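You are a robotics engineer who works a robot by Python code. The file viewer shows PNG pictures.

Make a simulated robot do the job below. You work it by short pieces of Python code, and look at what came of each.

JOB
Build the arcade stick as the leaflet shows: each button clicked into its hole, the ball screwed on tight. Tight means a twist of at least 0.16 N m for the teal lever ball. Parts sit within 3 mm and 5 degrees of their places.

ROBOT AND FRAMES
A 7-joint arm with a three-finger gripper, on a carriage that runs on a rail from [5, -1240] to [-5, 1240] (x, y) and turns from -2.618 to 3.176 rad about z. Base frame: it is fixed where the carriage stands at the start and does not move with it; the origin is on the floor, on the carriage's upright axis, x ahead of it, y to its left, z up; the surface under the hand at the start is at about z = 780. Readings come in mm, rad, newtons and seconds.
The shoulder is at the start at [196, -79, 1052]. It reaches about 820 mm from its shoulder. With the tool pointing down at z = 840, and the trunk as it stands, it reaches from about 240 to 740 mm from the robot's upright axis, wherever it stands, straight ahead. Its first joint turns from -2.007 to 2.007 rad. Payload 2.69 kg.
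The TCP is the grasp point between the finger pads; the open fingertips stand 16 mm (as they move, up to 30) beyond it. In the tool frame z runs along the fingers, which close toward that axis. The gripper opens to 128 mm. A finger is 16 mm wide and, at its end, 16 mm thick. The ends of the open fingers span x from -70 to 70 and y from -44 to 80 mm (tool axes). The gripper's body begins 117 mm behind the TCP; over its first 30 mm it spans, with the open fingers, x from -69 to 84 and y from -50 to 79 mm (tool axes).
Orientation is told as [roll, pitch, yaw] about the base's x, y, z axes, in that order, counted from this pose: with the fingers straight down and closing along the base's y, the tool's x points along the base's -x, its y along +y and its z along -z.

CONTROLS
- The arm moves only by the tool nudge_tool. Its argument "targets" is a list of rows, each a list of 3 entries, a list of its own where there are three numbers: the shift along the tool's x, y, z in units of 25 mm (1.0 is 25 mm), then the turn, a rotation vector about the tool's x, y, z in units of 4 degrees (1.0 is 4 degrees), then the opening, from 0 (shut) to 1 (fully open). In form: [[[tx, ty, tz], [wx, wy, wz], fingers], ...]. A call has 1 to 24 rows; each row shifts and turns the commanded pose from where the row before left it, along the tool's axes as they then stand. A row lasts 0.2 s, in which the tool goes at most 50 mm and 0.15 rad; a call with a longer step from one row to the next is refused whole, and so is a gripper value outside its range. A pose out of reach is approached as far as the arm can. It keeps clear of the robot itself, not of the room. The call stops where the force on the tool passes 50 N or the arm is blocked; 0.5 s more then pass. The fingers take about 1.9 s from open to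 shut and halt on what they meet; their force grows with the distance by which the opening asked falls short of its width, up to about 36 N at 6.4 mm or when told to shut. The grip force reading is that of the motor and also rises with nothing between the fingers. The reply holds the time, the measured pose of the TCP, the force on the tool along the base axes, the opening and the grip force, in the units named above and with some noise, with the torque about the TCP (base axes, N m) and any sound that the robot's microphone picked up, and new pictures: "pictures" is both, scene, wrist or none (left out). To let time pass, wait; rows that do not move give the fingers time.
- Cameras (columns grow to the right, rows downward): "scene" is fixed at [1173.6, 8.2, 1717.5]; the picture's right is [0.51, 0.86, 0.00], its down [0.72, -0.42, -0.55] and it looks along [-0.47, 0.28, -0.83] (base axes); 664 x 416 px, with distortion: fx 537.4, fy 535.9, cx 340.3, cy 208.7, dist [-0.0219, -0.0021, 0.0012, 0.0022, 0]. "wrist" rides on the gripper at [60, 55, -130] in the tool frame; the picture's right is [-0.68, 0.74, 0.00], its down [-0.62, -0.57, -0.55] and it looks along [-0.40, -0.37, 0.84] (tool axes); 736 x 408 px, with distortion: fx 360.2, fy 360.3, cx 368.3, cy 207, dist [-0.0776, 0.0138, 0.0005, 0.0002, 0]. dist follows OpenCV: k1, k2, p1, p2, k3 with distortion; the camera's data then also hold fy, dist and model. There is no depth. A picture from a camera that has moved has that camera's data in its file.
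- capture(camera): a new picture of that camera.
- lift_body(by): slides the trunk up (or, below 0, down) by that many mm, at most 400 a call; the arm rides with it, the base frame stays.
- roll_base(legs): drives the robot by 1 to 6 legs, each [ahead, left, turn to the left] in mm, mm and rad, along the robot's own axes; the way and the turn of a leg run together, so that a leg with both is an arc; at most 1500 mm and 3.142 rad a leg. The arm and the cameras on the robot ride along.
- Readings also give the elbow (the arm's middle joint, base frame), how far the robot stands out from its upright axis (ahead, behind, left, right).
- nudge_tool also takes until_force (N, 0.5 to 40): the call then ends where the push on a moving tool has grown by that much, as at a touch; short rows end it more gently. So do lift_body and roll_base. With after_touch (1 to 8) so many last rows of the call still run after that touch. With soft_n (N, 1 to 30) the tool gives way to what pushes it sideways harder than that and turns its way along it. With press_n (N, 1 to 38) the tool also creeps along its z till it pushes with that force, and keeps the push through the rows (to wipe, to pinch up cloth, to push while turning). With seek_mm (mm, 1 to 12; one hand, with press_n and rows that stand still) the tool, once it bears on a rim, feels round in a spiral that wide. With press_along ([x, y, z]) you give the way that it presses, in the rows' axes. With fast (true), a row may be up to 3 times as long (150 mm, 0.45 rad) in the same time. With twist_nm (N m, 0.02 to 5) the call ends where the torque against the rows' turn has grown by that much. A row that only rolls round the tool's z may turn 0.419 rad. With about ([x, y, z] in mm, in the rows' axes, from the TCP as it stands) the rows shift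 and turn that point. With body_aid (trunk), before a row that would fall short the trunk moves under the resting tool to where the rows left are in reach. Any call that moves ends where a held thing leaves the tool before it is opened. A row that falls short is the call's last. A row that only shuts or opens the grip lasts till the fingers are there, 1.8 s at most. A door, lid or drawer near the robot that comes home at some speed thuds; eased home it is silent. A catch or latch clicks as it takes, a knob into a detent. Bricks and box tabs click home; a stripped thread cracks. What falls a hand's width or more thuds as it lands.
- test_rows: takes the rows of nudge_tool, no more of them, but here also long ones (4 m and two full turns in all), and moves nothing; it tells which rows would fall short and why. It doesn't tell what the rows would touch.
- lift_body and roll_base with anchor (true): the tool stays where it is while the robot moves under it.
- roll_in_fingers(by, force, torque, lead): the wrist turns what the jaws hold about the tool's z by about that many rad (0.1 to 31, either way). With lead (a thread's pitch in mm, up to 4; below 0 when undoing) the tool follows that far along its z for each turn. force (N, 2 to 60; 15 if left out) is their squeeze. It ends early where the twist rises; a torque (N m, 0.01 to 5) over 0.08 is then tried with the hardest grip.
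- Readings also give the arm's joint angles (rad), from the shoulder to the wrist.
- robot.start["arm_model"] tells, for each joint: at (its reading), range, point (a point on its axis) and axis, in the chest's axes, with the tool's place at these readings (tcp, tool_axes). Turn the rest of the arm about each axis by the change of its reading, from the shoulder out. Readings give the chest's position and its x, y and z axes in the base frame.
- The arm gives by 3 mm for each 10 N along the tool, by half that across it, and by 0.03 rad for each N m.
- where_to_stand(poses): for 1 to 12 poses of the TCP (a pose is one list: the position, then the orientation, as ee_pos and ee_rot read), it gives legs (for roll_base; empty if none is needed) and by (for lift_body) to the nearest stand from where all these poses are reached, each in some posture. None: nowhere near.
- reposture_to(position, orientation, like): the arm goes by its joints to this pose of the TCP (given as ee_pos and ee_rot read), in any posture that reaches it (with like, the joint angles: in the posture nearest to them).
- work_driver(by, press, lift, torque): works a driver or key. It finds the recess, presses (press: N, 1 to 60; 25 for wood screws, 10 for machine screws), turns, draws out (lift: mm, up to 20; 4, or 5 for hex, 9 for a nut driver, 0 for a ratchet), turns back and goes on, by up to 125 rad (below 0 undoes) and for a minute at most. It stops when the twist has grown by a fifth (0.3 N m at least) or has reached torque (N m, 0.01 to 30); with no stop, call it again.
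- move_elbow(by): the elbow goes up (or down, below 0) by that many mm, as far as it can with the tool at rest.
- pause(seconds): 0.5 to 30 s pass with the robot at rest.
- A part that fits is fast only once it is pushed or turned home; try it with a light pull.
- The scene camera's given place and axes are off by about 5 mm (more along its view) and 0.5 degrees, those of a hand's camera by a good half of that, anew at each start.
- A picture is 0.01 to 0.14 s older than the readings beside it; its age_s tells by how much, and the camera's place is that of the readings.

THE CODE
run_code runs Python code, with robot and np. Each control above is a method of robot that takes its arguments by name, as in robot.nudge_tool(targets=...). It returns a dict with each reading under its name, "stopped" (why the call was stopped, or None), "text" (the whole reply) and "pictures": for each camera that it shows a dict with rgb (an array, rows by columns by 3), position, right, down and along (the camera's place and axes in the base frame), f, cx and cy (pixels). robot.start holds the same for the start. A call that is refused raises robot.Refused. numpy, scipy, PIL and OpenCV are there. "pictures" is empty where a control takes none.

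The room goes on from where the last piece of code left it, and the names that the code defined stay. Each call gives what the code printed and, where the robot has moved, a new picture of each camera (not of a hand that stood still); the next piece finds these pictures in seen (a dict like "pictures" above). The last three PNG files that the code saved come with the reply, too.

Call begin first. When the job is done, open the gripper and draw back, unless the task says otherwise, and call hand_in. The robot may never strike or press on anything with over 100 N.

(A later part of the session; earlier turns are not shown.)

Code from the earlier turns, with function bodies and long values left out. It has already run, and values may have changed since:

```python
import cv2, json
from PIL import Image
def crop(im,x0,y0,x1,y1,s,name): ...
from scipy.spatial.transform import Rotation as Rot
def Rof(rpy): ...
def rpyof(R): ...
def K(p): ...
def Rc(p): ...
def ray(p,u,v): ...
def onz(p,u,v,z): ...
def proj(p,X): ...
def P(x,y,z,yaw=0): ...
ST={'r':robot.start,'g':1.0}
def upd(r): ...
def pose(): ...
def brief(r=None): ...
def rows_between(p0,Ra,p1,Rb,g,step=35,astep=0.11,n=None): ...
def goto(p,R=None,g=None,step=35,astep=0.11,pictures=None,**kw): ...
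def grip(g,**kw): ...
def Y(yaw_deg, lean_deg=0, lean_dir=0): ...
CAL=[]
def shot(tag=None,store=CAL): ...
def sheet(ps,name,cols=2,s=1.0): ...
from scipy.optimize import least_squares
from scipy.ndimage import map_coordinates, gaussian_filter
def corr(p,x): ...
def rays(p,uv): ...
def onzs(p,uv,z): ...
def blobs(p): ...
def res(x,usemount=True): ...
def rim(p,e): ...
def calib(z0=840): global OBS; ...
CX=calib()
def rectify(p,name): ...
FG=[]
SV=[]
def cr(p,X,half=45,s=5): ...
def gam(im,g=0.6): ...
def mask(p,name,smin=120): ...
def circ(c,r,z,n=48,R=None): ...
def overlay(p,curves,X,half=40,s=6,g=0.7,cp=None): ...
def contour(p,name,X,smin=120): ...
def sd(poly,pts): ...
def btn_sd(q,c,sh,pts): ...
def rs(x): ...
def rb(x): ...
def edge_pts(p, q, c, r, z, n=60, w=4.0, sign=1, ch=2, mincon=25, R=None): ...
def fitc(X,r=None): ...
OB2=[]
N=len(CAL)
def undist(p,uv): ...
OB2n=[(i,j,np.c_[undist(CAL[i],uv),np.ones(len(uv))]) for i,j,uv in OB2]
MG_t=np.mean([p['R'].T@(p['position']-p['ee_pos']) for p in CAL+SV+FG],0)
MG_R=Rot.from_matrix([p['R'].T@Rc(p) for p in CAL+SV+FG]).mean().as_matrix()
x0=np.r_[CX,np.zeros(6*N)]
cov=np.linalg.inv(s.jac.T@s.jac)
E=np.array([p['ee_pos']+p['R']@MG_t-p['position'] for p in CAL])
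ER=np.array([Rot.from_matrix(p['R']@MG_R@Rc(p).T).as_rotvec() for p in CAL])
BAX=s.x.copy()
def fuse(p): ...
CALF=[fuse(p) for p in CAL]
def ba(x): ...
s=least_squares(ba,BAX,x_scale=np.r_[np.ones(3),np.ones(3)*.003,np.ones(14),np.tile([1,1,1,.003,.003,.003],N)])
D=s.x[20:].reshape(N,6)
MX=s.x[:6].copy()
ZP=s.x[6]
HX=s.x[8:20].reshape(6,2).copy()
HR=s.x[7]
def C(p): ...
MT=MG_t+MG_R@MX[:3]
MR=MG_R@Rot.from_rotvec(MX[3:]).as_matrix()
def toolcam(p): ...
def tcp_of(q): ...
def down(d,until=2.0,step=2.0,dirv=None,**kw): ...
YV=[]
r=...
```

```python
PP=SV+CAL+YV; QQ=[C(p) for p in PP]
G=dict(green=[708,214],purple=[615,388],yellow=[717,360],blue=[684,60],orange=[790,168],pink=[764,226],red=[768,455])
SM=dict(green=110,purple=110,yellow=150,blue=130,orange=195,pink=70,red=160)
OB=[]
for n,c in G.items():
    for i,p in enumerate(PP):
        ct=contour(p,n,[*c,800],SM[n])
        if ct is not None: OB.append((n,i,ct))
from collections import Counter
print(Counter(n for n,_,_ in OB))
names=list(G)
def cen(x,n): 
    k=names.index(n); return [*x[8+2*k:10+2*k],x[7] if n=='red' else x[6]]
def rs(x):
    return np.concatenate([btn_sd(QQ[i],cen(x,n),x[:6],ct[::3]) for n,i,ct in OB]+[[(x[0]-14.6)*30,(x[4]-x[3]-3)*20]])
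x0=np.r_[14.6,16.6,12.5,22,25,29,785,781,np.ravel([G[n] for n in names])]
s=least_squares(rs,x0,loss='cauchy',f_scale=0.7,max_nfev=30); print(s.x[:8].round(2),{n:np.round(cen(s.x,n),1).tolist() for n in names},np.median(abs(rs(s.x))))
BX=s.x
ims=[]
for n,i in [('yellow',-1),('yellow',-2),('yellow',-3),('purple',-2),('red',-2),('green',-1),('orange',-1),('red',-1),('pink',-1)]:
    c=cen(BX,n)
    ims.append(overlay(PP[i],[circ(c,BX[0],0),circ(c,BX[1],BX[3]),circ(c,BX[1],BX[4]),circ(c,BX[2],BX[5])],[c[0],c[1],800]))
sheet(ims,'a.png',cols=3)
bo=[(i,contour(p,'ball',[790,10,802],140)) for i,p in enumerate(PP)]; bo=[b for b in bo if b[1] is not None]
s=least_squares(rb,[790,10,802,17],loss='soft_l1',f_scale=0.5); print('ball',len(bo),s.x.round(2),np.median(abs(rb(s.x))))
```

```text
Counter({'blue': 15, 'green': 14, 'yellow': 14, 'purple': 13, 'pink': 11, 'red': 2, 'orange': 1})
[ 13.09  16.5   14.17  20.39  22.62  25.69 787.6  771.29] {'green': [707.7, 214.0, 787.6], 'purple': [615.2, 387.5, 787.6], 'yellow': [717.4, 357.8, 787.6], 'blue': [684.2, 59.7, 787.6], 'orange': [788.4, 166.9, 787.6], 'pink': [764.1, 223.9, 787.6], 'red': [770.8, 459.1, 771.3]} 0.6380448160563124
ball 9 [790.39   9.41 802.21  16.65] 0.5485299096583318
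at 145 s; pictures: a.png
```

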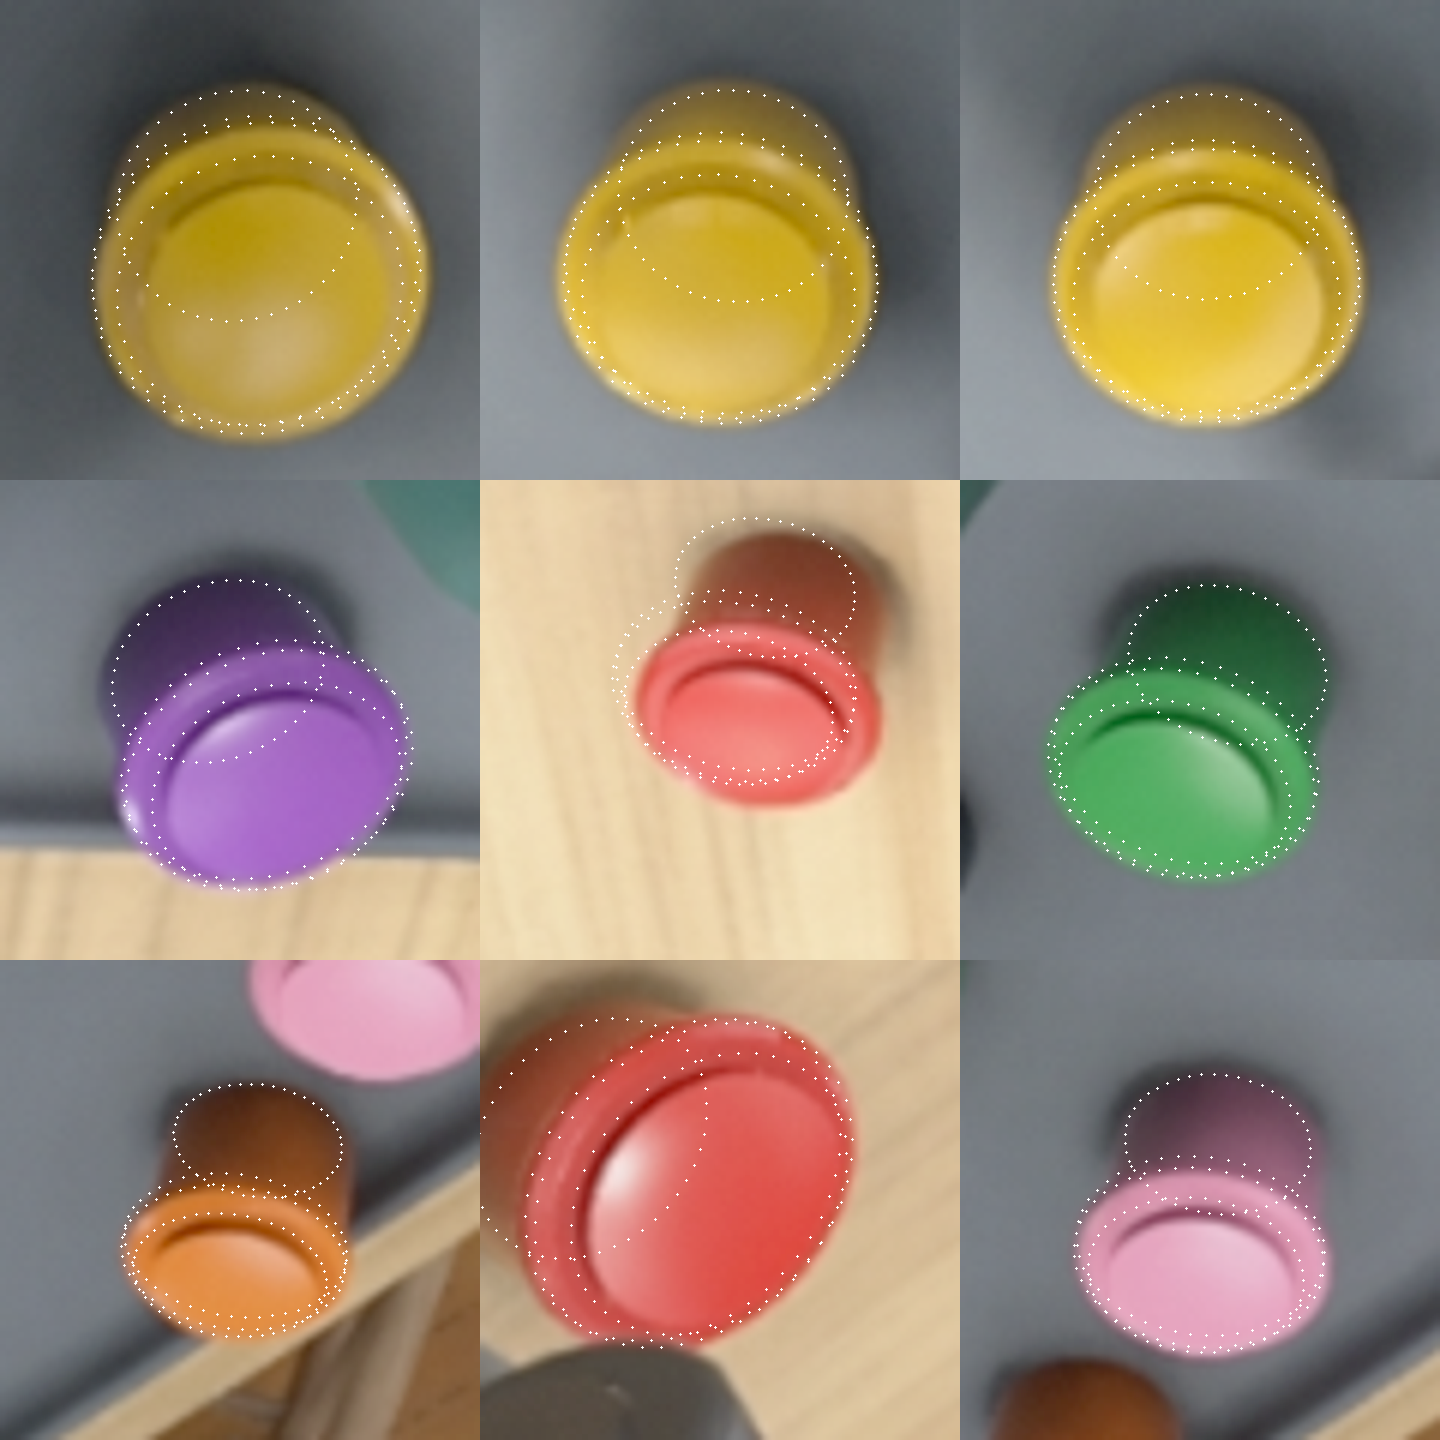

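```python
goto([690,295,880],Y(45),g=0.26); goto([690,295,826],Y(45))
r=down(16,2.0,1.0); brief()
goto([690,295,870],Y(45)); grip(0.42)
goto([717.4,357.8,868],Y(45)); p1=shot('y',YV); brief()
goto([717.4,357.8,829],Y(45),step=6,until_force=4); p2=shot('y',YV); brief()
sheet([p1,p2],'a.png')
```

```text
t=151.4 ee_pos=[689.3, 292.4, 818.7] ee_rot=[0.0, 0.005, 0.783] ft_force=[-0.4, -0.1, 0.2] ft_torque=[0.0, -0.02, 0.0] finger_gap=32.7 grip_force=0.1 stopped=stopped in row 11: the force on the tool changed by as much as was asked; the commanded pose now lies on the row's line, as far along as the tool got {"joints allow a turn about the tool's z of": [4.189, -1.92], 'stopped in row 11': "the force on the tool changed by as much as was asked; the commanded pose now lies on the row's line, as far along as the tool got"}
t=155.0 ee_pos=[716.6, 357.1, 868.4] ee_rot=[-0.001, -0.006, 0.784] ft_force=[-0.3, 1.2, -0.5] ft_torque=[0.05, 0.01, -0.03] finger_gap=53.7 grip_force=0.0 stopped=None {'mean force': [0.21, 0.17, 0.3], "joints allow a turn about the tool's z of": [4.363, -1.745]}
t=157.2 ee_pos=[717.0, 358.3, 828.6] ee_rot=[-0.006, 0.001, 0.787] ft_force=[0.5, -0.1, -1.5] ft_torque=[0.01, 0.02, 0.0] finger_gap=53.7 grip_force=0.1 stopped=None {'mean force': [-0.14, 0.21, 0.11], "joints allow a turn about the tool's z of": [4.363, -1.92]}
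at 157 s; pictures: scene, wrist, a.png
```

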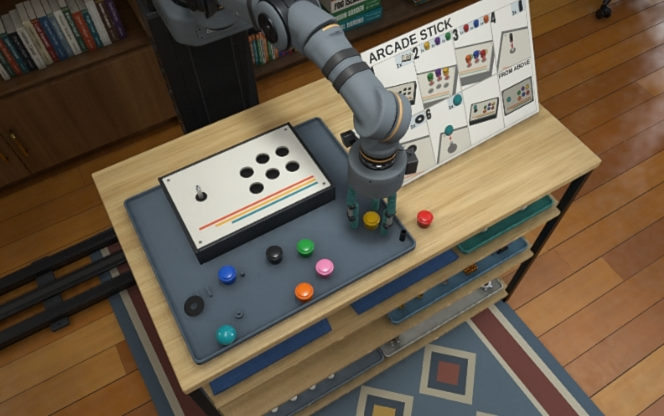

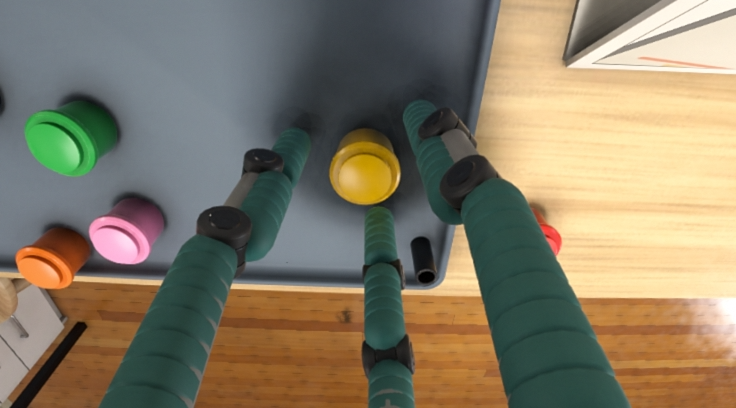

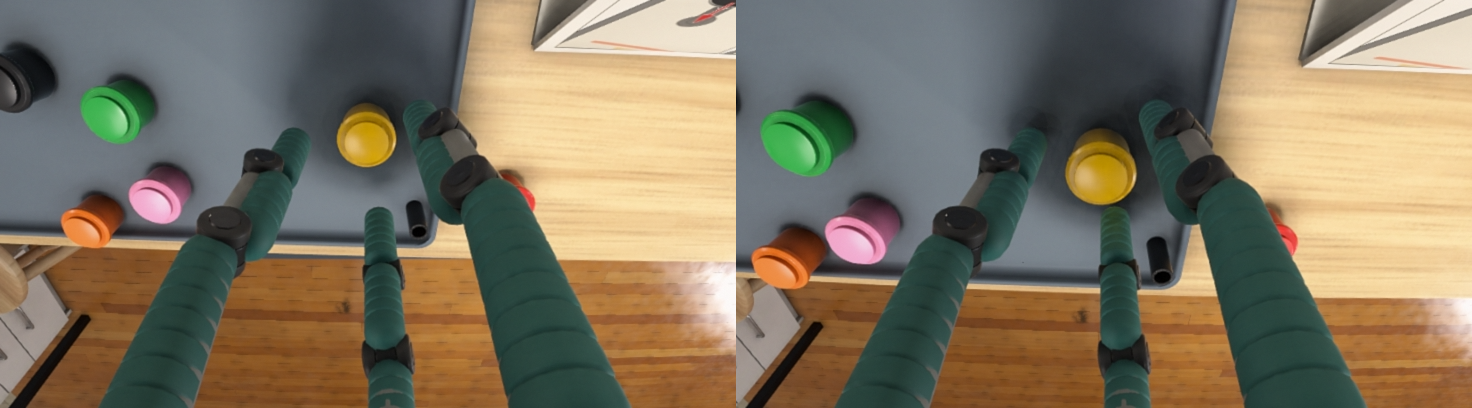

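```python
grip(0.21); brief(); p1=shot('y',None); brief()
goto([717.4,357.8,870],Y(45),step=12); p2=shot('y',None); brief()
def tcr(p,curves=(),X=(0,0,20),half=70,s=5,g=0.8): return overlay(p,list(curves),np.array(X,float),half,s,g,cp=toolcam(p))
sheet([tcr(p1),tcr(p2,[circ([0,0],16.6,18),circ([0,0],14.5,41)])],'a.png')
```

```text
t=158.5 ee_pos=[717.0, 358.2, 828.6] ee_rot=[-0.006, 0.001, 0.787] ft_force=[0.7, -0.3, -0.6] ft_torque=[-0.01, 0.0, 0.03] finger_gap=32.3 grip_force=21.2 stopped=None {'mean force': [0.13, -0.26, 0.03], "joints allow a turn about the tool's z of": [4.363, -1.92]}
t=158.8 ee_pos=[717.0, 358.2, 828.6] ee_rot=[-0.006, 0.001, 0.787] ft_force=[-0.3, 0.8, -0.1] ft_torque=[0.02, 0.02, -0.02] finger_gap=32.3 grip_force=20.8 stopped=None {'mean force': [0.18, -0.22, 0.21], "joints allow a turn about the tool's z of": [4.363, -1.92]}
t=160.3 ee_pos=[718.6, 358.0, 869.7] ee_rot=[0.004, 0.004, 0.786] ft_force=[-0.4, -0.4, 0.2] ft_torque=[0.0, 0.0, 0.01] finger_gap=32.3 grip_force=21.0 stopped=None {'mean force': [0.43, -0.76, -0.8], "joints allow a turn about the tool's z of": [4.363, -1.745]}
at 160 s; pictures: scene, wrist, a.png
```

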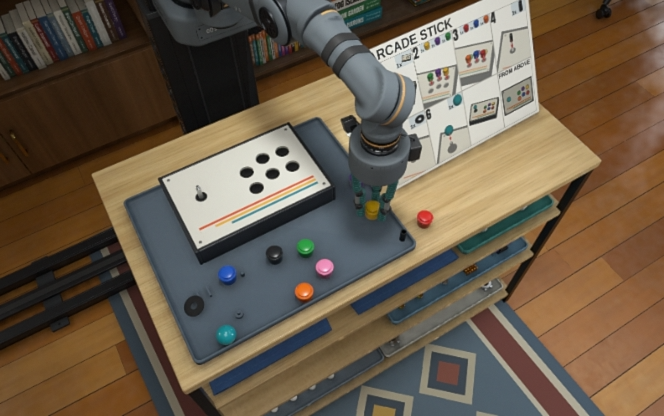

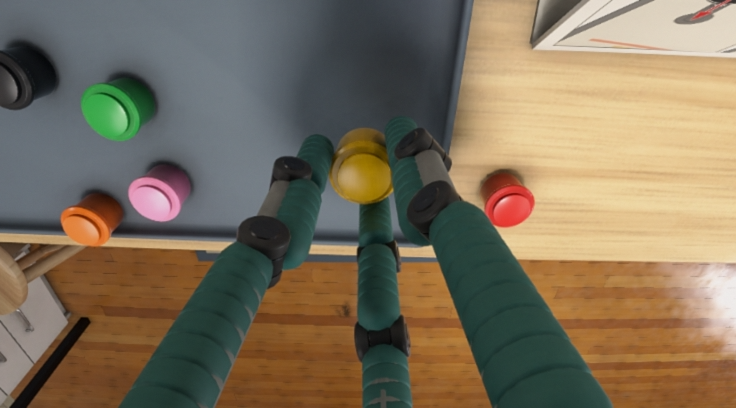

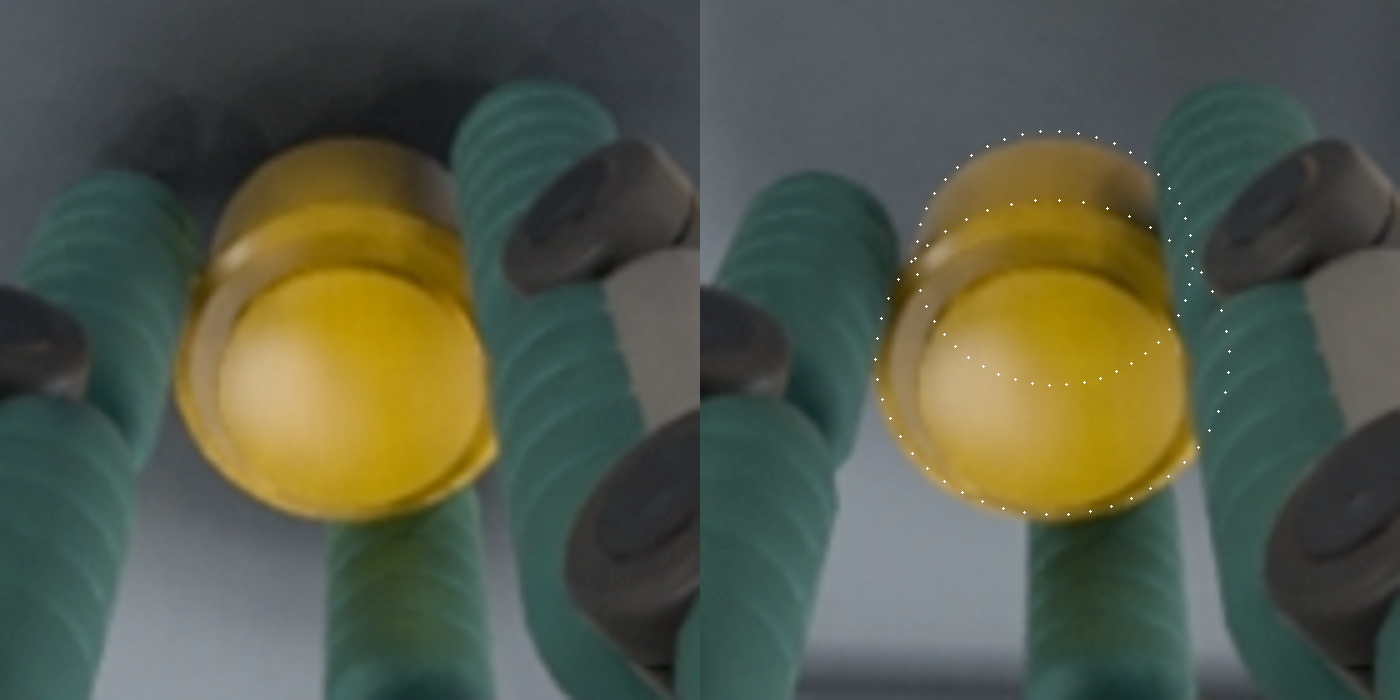

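```python
FREE=[0,1,2,3,4,5]
def localize(p,skip=(),verbose=True):
    q0=C(p); obs=[]
    for j in FREE:
        if j in skip: continue
        c=HX[j].copy(); ok=True
        for w in (6,3):
            uv=edge_pts(p,q0,c,HR,ZP,w=w)
            if len(uv)<36: ok=False;break
            f,r_=fitc(onzs(q0,uv,ZP)[:,:2],HR); c=f[:2]
        if ok and (abs(r_)<0.4).sum()>36: obs.append((j,uv[abs(r_)<0.4]))
    if not obs: print('no holes'); return q0,obs
    def mk(x):
        q=dict(q0); Rn=Rot.from_rotvec(x[3:]).as_matrix()@Rc(q0); q['position']=q0['position']+x[:3]; q['right'],q['down'],q['along']=Rn.T; return q
    def f(x):
        q=mk(x); return np.concatenate([(np.linalg.norm(onzs(q,uv,ZP)[:,:2]-HX[j],axis=1)-HR)/0.4 for j,uv in obs]+[x[:3]/0.6,x[3:]/0.0012])
    s=least_squares(f,np.zeros(6),x_scale=[1,1,1,.003,.003,.003]); q=mk(s.x)
    if verbose: print('holes',[j for j,_ in obs],'corr',s.x.round(4))
    return q,obs
def tip_of(q,L):
    t,R=tcp_of(q); return t+R[:,2]*L,R
def nudge(d,rot=None,**kw):
    p0,R=pose(); w=[0,0,0] if rot is None else (np.degrees(R.T@np.array(rot))/4).tolist()
    return upd(robot.nudge_tool(targets=[[(R.T@np.array(d,float)/25).tolist(),w,float(ST['g'])]],**kw))
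goto([717,357,905],Y(45))
goto([*HX[2],905],Y(45))
goto([*HX[2],885],Y(45),step=10)
p=shot('ins',None); q,_=localize(p); t,R=tip_of(q,41); print('tip',t.round(2),'err',(t[:2]-HX[2]).round(2),R[:,2].round(4)); brief()
Image.fromarray(overlay(p,[circ(HX[j],HR,ZP) for j in range(6)],[*HX[2],ZP],150,3,1,cp=q)).save('a.png')
```

```text
holes [0, 1, 3] corr [ 0.0497  0.0296  0.1512 -0.     -0.0002 -0.0001]
tip [495.14 275.1  845.02] err [0.36 0.34] [ 0.0063 -0.0046 -1.    ]
t=164.3 ee_pos=[494.5, 275.3, 885.4] ee_rot=[-0.008, -0.002, 0.788] ft_force=[-0.4, 0.1, -0.1] ft_torque=[0.02, 0.03, 0.04] finger_gap=32.3 grip_force=20.8 stopped=None {'mean force': [0.15, -0.09, 0.45], "joints allow a turn about the tool's z of": [3.84, -2.269]}
at 164 s; pictures: scene, wrist, a.png
```

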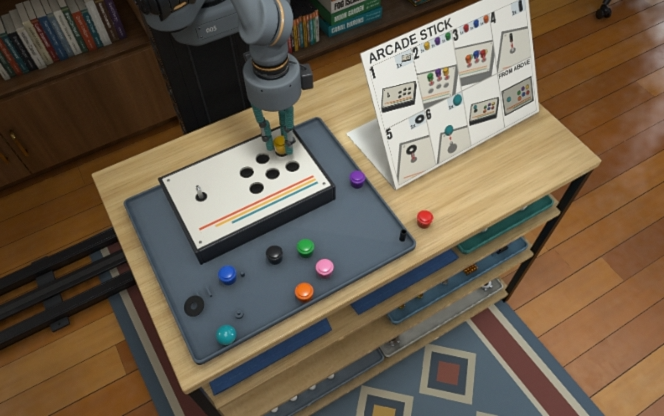

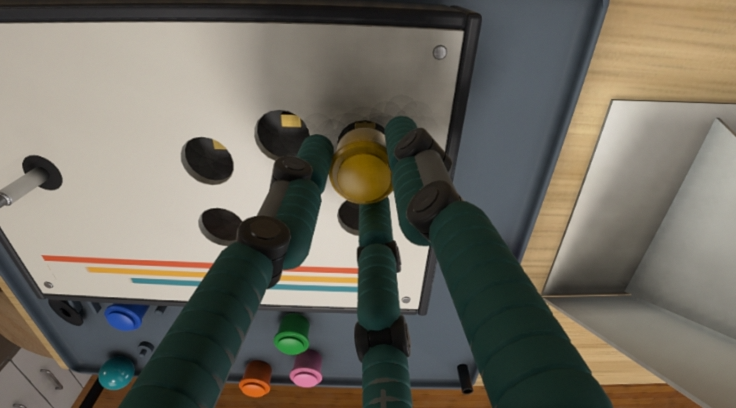

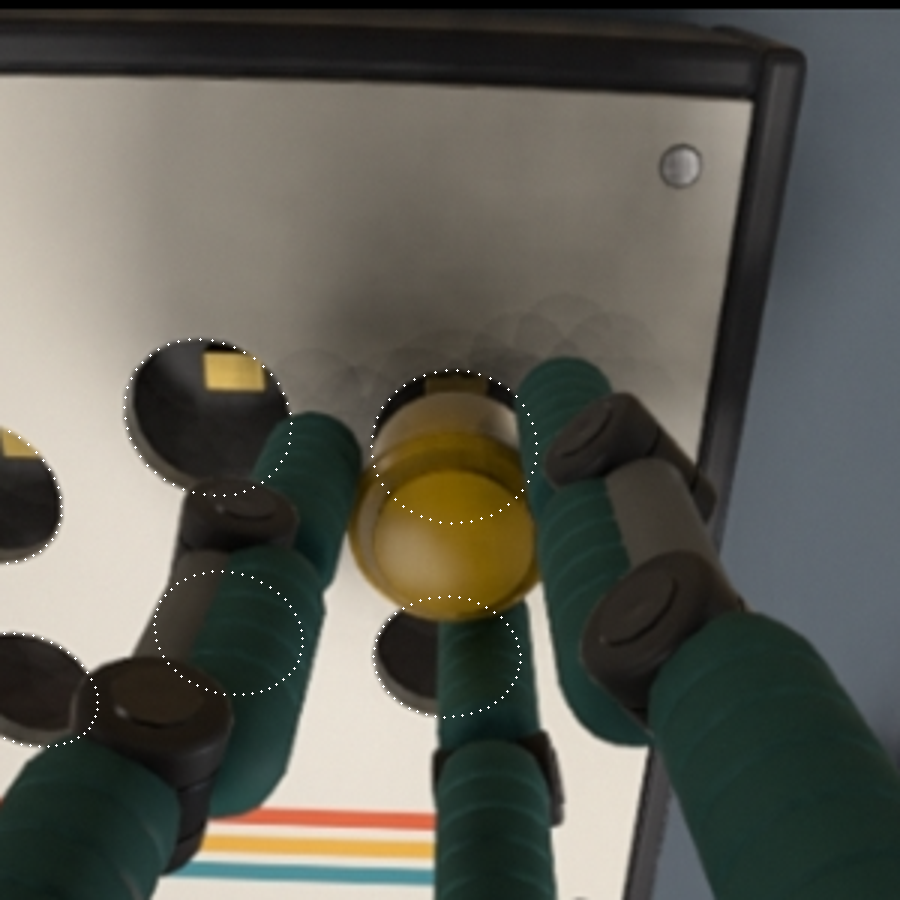

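```python
r=down(14,4.0,1.0,dirv=[-0.02,-0.02,-1]); brief()
p=shot('ins',None); q,_=localize(p); t,R=tip_of(q,41); print('tip',t.round(2),'err',(t[:2]-HX[2]).round(2),R[:,2].round(4)); brief()
Image.fromarray(tcr(p,[circ([0,0],16.6,18)])).save('a.png')
```

```text
t=167.5 ee_pos=[495.0, 275.2, 871.4] ee_rot=[-0.008, -0.002, 0.788] ft_force=[-0.7, 0.1, 0.1] ft_torque=[-0.04, 0.0, -0.02] finger_gap=32.3 grip_force=20.1 stopped=None {"joints allow a turn about the tool's z of": [3.84, -2.269]}
holes [0, 1, 3] corr [ 0.0835  0.0909  0.3163 -0.0002 -0.0001 -0.0001]
tip [495.36 274.95 830.65] err [0.58 0.19] [ 0.0065 -0.005  -1.    ]
t=167.7 ee_pos=[495.0, 275.2, 871.3] ee_rot=[-0.008, -0.002, 0.788] ft_force=[-0.9, -0.1, 0.1] ft_torque=[-0.05, 0.0, -0.03] finger_gap=32.3 grip_force=20.7 stopped=None {'mean force': [-0.75, 0.57, 0.48], "joints allow a turn about the tool's z of": [3.84, -2.269]}
at 168 s; pictures: scene, wrist, a.png
```

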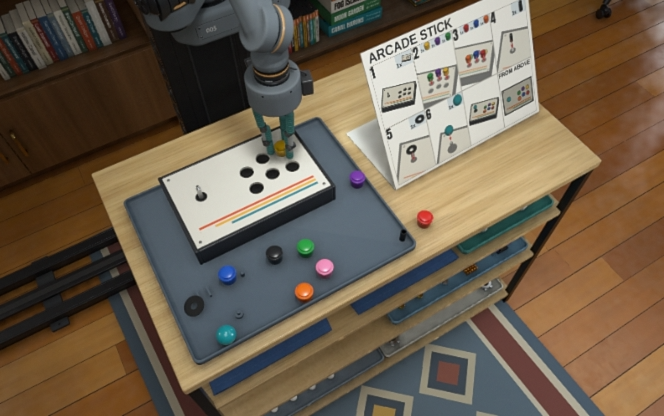

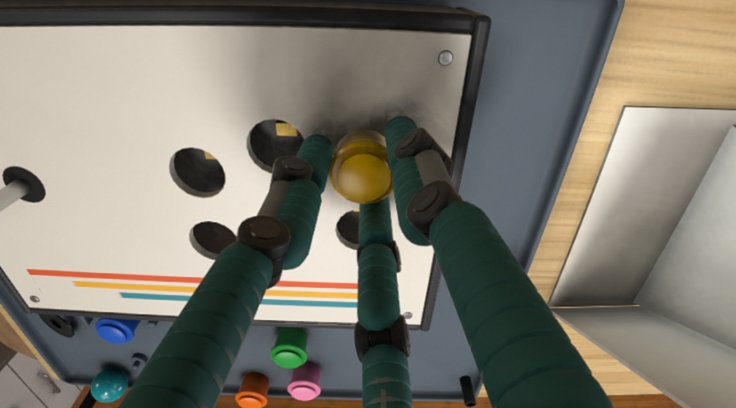

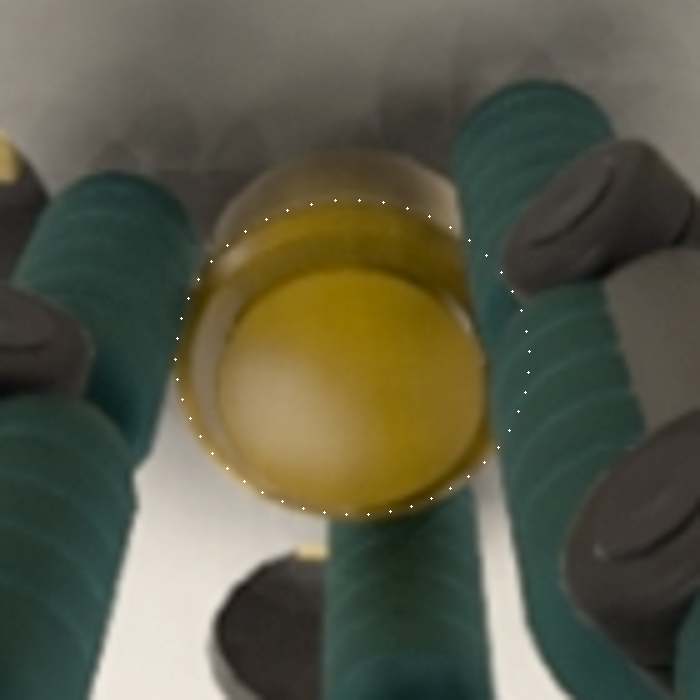

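```python
r=grip(0.32); brief(); p1=shot('rel',None)
goto([*HX[2],895],Y(45),step=10); p2=shot('rel',None); brief()
q,_=localize(p2,skip=(2,))
sheet([tcr(p1),overlay(p2,[circ(HX[2],16.6,ZP+2),circ(HX[2],16.6,ZP+8)],[*HX[2],ZP],70,5,0.8,cp=q)],'a.png')
```

```text
t=168.4 ee_pos=[495.1, 275.2, 871.3] ee_rot=[-0.008, -0.002, 0.788] ft_force=[-0.7, -0.4, -0.5] ft_torque=[0.0, 0.0, -0.02] finger_gap=41.5 grip_force=0.1 stopped=None {'mean force': [-0.1, 0.07, -0.13], "joints allow a turn about the tool's z of": [3.84, -2.269]}
t=170.4 ee_pos=[496.3, 274.0, 893.7] ee_rot=[0.002, 0.0, 0.778] ft_force=[-0.3, -0.5, 0.4] ft_torque=[0.0, 0.0, 0.02] finger_gap=41.4 grip_force=0.1 stopped=None {'mean force': [0.05, 0.14, -0.32], "joints allow a turn about the tool's z of": [3.84, -2.094]}
holes [0, 1] corr [-0.0892  0.4139  0.3295  0.     -0.0001  0.0002]
at 170 s; pictures: scene, wrist, a.png
```

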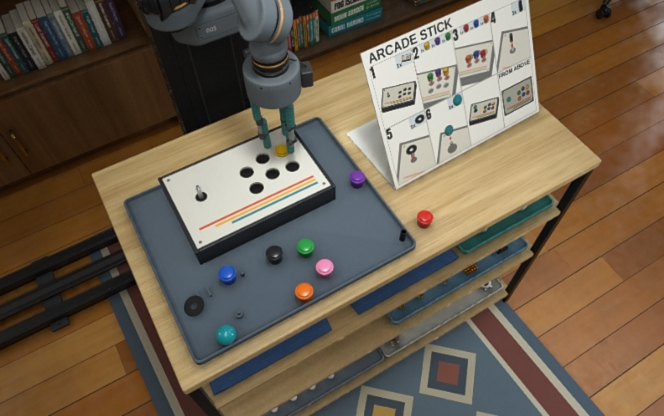

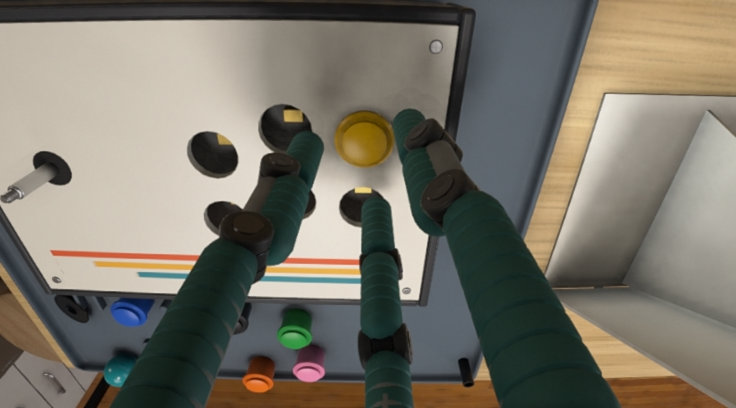

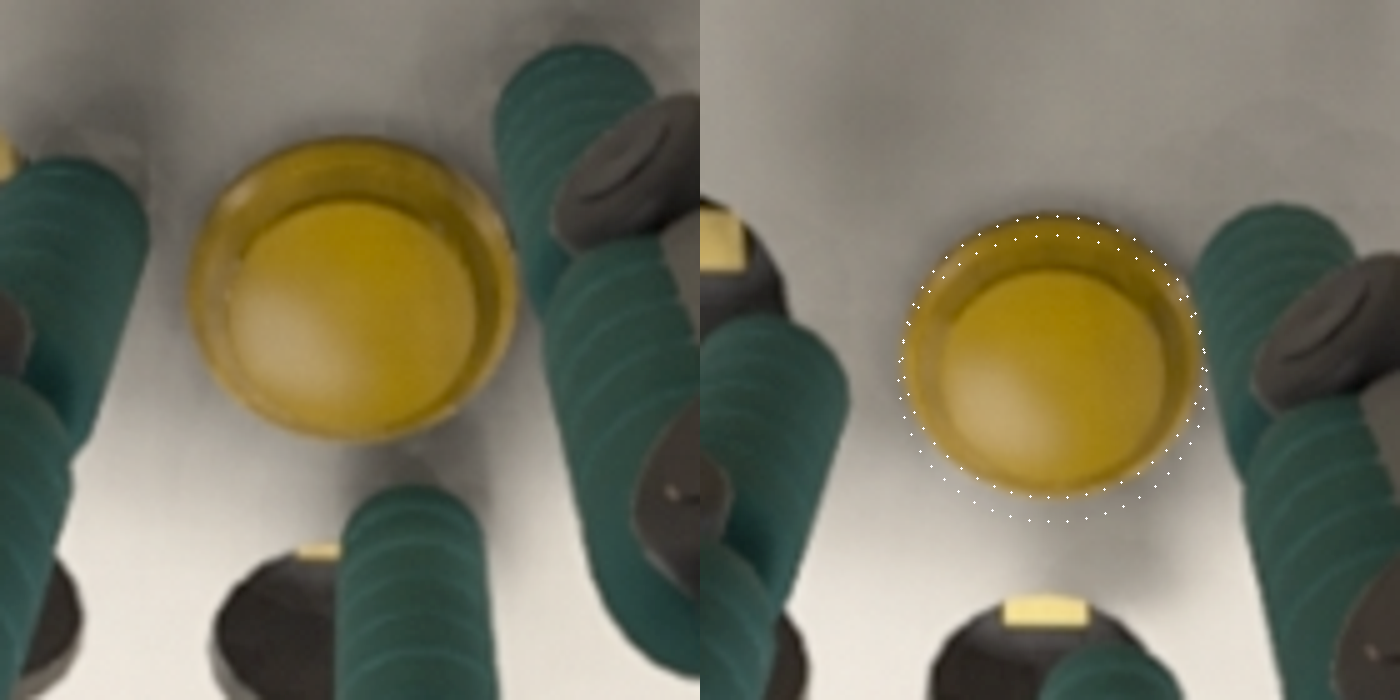

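```python
grip(0.03); goto([*HX[2],884],Y(45),step=10)
r=down(12,3.0,0.5); brief(); 
for i in range(10):
    r=nudge([0,0,-1.0]); brief()
    if r['ft_force'][2]>22 or 'click' in r['text']: break
print(r['text'])
```

```text
t=177.7 ee_pos=[493.9, 276.1, 875.3] ee_rot=[0.001, 0.001, 0.788] ft_force=[-0.3, -0.4, 0.1] ft_torque=[0.03, 0.03, 0.0] finger_gap=2.7 grip_force=0.0 stopped=stopped in row 24: the force on the tool changed by as much as was asked; the commanded pose now lies on the row's line, as far along as the tool got {"joints allow a turn about the tool's z of": [3.84, -2.269], 'heard': 'snap', 'stopped in row 24': "the force on the tool changed by as much as was asked; the commanded pose now lies on the row's line, as far along as the tool got"}
t=178.1 ee_pos=[493.9, 276.0, 875.2] ee_rot=[0.001, 0.0, 0.788] ft_force=[-0.7, -1.0, 2.8] ft_torque=[-0.02, 0.01, 0.01] finger_gap=2.7 grip_force=0.1 stopped=None {"joints allow a turn about the tool's z of": [3.84, -2.269]}
t=178.6 ee_pos=[493.9, 276.0, 875.1] ee_rot=[0.001, 0.0, 0.788] ft_force=[-1.3, -0.2, 5.8] ft_torque=[0.02, 0.01, -0.01] finger_gap=2.7 grip_force=4.1 stopped=None {"joints allow a turn about the tool's z of": [3.84, -2.269]}
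t=178.9 ee_pos=[494.0, 276.0, 875.1] ee_rot=[0.003, 0.0, 0.787] ft_force=[-1.7, 0.8, 8.3] ft_torque=[0.01, 0.01, -0.01] finger_gap=2.6 grip_force=9.0 stopped=None {"joints allow a turn about the tool's z of": [3.84, -2.269]}
t=179.3 ee_pos=[493.9, 276.0, 875.0] ee_rot=[0.002, -0.002, 0.787] ft_force=[-1.1, 2.6, 10.7] ft_torque=[0.05, 0.0, -0.02] finger_gap=2.6 grip_force=8.6 stopped=None {"joints allow a turn about the tool's z of": [3.84, -2.269]}
t=179.8 ee_pos=[493.9, 276.0, 875.0] ee_rot=[0.002, -0.002, 0.787] ft_force=[-2.4, 1.5, 13.1] ft_torque=[-0.02, 0.04, 0.02] finger_gap=2.6 grip_force=8.1 stopped=None {"joints allow a turn about the tool's z of": [3.84, -2.269]}
t=180.1 ee_pos=[493.9, 276.0, 875.0] ee_rot=[0.002, -0.002, 0.787] ft_force=[-2.5, 1.2, 12.6] ft_torque=[-0.01, 0.07, 0.0] finger_gap=2.6 grip_force=8.7 stopped=None {"joints allow a turn about the tool's z of": [3.84, -2.269]}
t=180.4 ee_pos=[493.9, 276.0, 874.9] ee_rot=[0.002, -0.002, 0.787] ft_force=[-3.1, 0.3, 15.5] ft_torque=[-0.03, 0.06, -0.01] finger_gap=2.6 grip_force=9.1 stopped=None {"joints allow a turn about the tool's z of": [3.84, -2.269]}
t=180.8 ee_pos=[493.8, 276.0, 874.9] ee_rot=[-0.002, -0.004, 0.786] ft_force=[-2.3, 0.4, 21.3] ft_torque=[-0.05, 0.04, 0.01] finger_gap=2.6 grip_force=9.4 stopped=None {"joints allow a turn about the tool's z of": [3.84, -2.269]}
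t=181.3 ee_pos=[493.8, 276.0, 874.8] ee_rot=[-0.002, -0.004, 0.786] ft_force=[-2.9, -0.5, 23.3] ft_torque=[-0.05, 0.05, 0.0] finger_gap=2.6 grip_force=8.2 stopped=None {"joints allow a turn about the tool's z of": [3.84, -2.269]}
t: 181.3
ee_pos: [493.8, 276.0, 874.8]
ee_rot: [-0.002, -0.004, 0.786]
ft_force: [-2.9, -0.5, 23.3]
ft_torque: [-0.05, 0.05, 0.0]
finger_gap: 2.6
grip_force: 8.2
joint angles: [0.771, -1.042, 0.464, 1.981, -0.209, 0.812, -0.737]
elbow: [323.5, 227.9, 1309.7]
joints allow a turn about the tool's z of: [3.84, -2.269]
trunk travel left (down, up): [-686.0, 304.0]
robot x, y, heading: [-3.3, 299.5, -0.009]
stands out: [566.0, 219.0, 1152.0, 1751.0]
chest position: [-2.6, 299.5, 1068.2]
chest axes: [[1.0, -0.0088, 0.0022], [0.0088, 1.0, 0.0], [-0.0022, 0.0001, 1.0]]
at 181 s; pictures: scene, wrist
```

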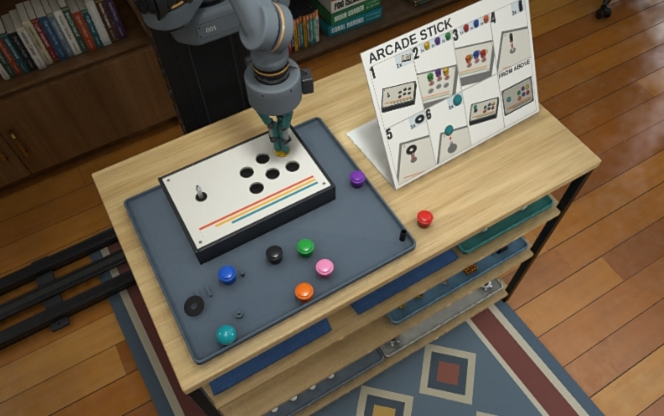

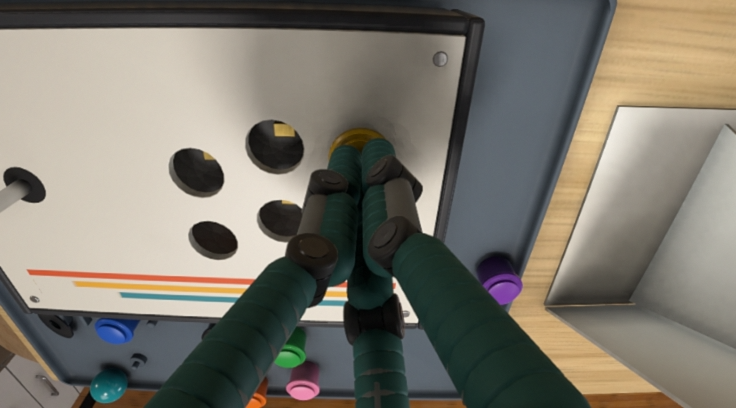

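```python
FREE=[0,1,3,4,5]
nudge([0,0,25]); goto([500,270,915],Y(45),g=0.6)
p=shot('after',None); q,_=localize(p)
im1=overlay(p,[circ(HX[2],16.6,ZP+1.5)],[*HX[2],ZP],70,5,0.8,cp=q)
PV=[]
for pos,yaw in [([590,310,905],90),([600,320,900],135)]:
    goto(pos,Y(yaw)); shot('p',PV)
sheet(PV,'a.png',cols=1,s=2); Image.fromarray(im1).save('b.png'); brief()
```

```text
holes [1, 4, 5] corr [-0.1988 -0.2716 -0.7221 -0.0003  0.0006  0.0001]
t=188.4 ee_pos=[599.8, 322.4, 899.3] ee_rot=[-0.005, 0.004, 2.356] ft_force=[0.4, 0.3, -0.8] ft_torque=[0.01, 0.01, 0.01] finger_gap=76.9 grip_force=0.0 stopped=None {'mean force': [0.35, 0.15, 0.27], "joints allow a turn about the tool's z of": [5.411, -0.524]}
at 188 s; pictures: scene, wrist, a.png, b.png
```

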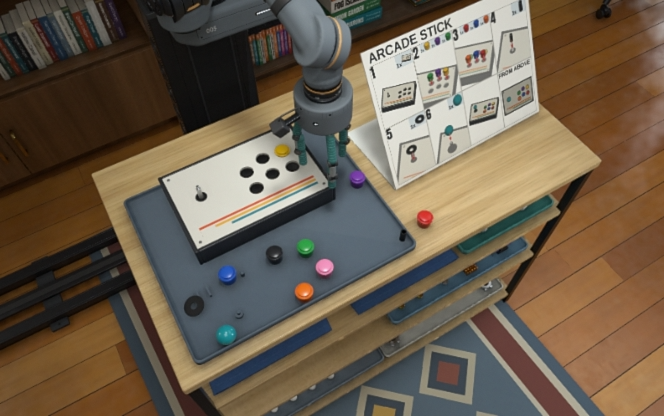

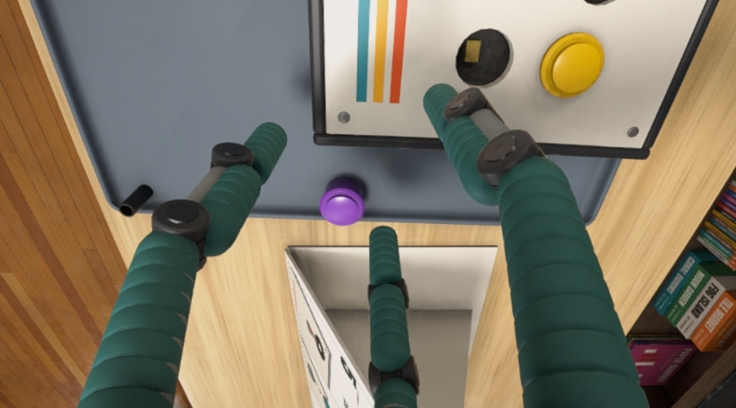

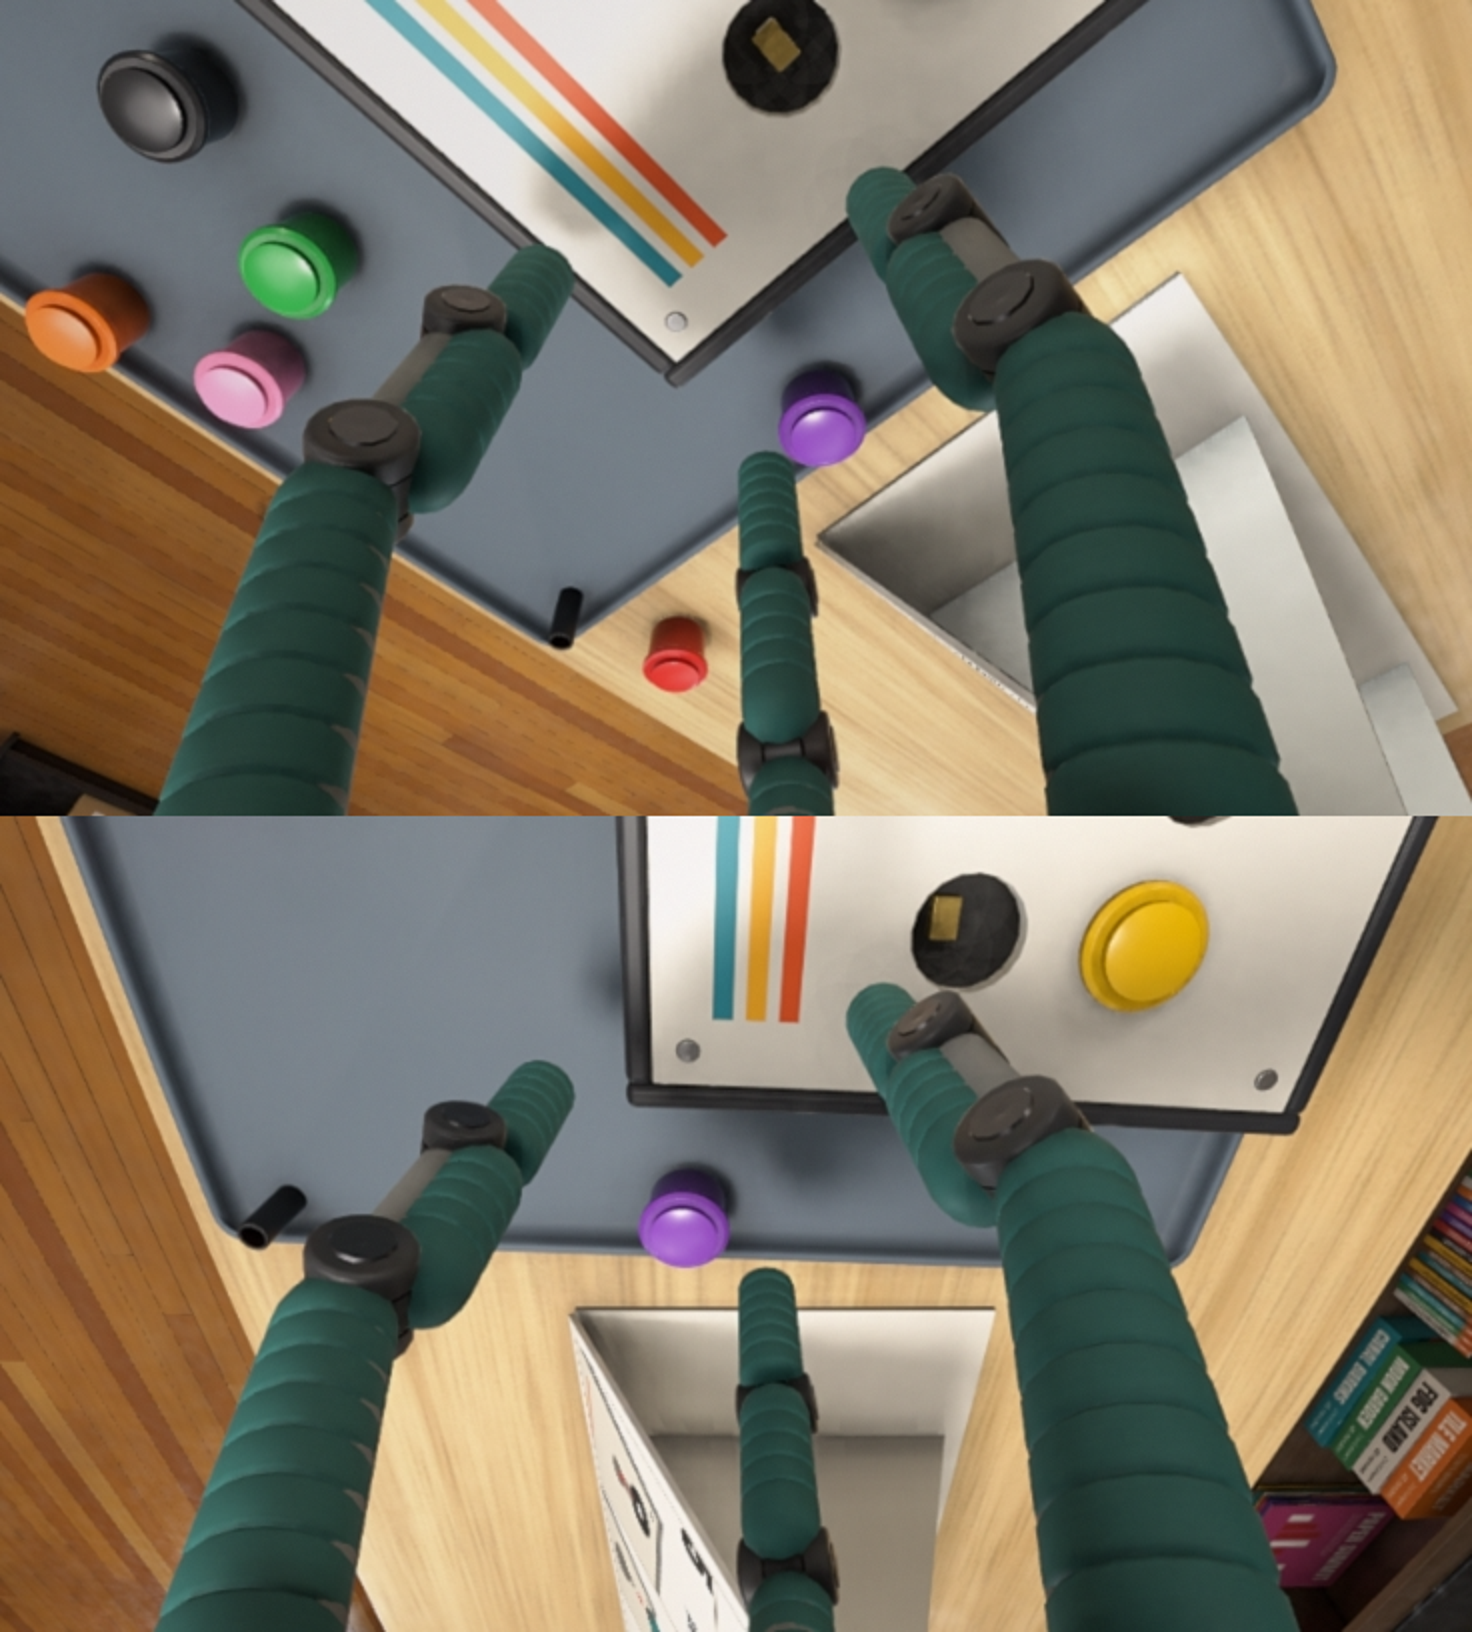

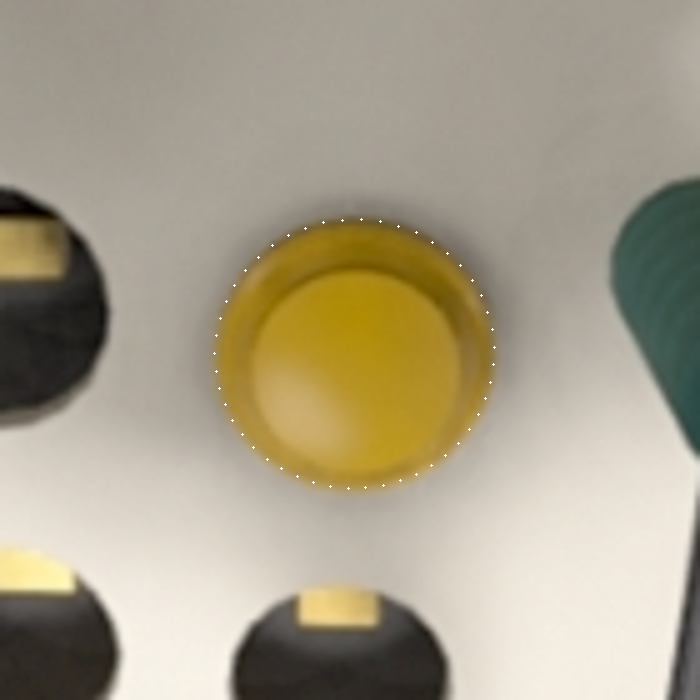

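```python
def tri(lst):
    A=np.zeros((3,3));b=np.zeros(3);L=[]
    for q,(u,v) in lst:
        o,d=ray(q,u,v); M=np.eye(3)-np.outer(d,d); A+=M; b+=M@o; L.append((o,M))
    X=np.linalg.solve(A,b); return X,[round(float(np.linalg.norm(M@(X-o))),2) for o,M in L]
q0,q1=C(PV[0]),C(PV[1])
print('case corner',onz(q0,677/2,386/2,839),onz(q1,630/2,(1102-816)/2,839))
print('leaflet corner',onz(q0,817/2,540/2,783),onz(q1,571/2,(1311-816)/2,783), tri([(q0,(817/2,540/2)),(q1,(571/2,(1311-816)/2))]))
for z in (785,790,795,800):
    print(z,'rim outer',onz(q0,900/2,411/2,z).round(1),onz(q1,600/2,(1257-816)/2,z).round(1),onz(C(p2 if False else YV[-1]),486,60,z).round(1))
def plan_ortho(p,x0,x1,y0,y1,z,res=0.4,cp=None):
    ys,xs=np.meshgrid(np.arange(y0,y1,res),np.arange(x0,x1,res))
    uv=proj(cp or C(p),np.c_[xs.ravel(),ys.ravel(),np.full(xs.size,z)]).reshape(*xs.shape,2).astype(np.float32)
    im=cv2.remap(p['rgb'],uv[...,0],uv[...,1],cv2.INTER_CUBIC).copy()
    for x in np.arange(np.ceil(x0/20)*20,x1,20): cv2.putText(im,str(int(x)),(2,int((x-x0)/res)+4),0,0.4,(255,255,0),1); cv2.line(im,(30,int((x-x0)/res)),(40,int((x-x0)/res)),(255,255,0),1)
    for y in np.arange(np.ceil(y0/20)*20,y1,20): cv2.putText(im,str(int(y)),(int((y-y0)/res)-12,12),0,0.4,(255,255,0),1); cv2.line(im,(int((y-y0)/res),14),(int((y-y0)/res),24),(255,255,0),1)
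    return im
sheet([plan_ortho(p,560,820,320,490,794) for p in (PV[0],PV[1],YV[-1])],'a.png',cols=3)
```

```text
case corner [628.80666152 325.69370469 839.        ] [628.89532746 326.30022696 839.        ]
leaflet corner [666.77536143 452.20247923 783.        ] [667.30770387 452.0030452  783.        ] (array([667.92419024, 453.95628416, 780.7324052 ]), [0.04, 0.04])
785 rim outer [594.5 418.  785. ] [652.  420.2 785. ] [668.1 412.9 785. ]
790 rim outer [593.4 414.7 790. ] [650.9 416.6 790. ] [667.2 411.3 790. ]
795 rim outer [592.2 411.3 795. ] [649.9 413.  795. ] [666.3 409.7 795. ]
800 rim outer [591. 408. 800.] [648.9 409.4 800. ] [665.5 408.1 800. ]
at 188 s; pictures: a.png
```

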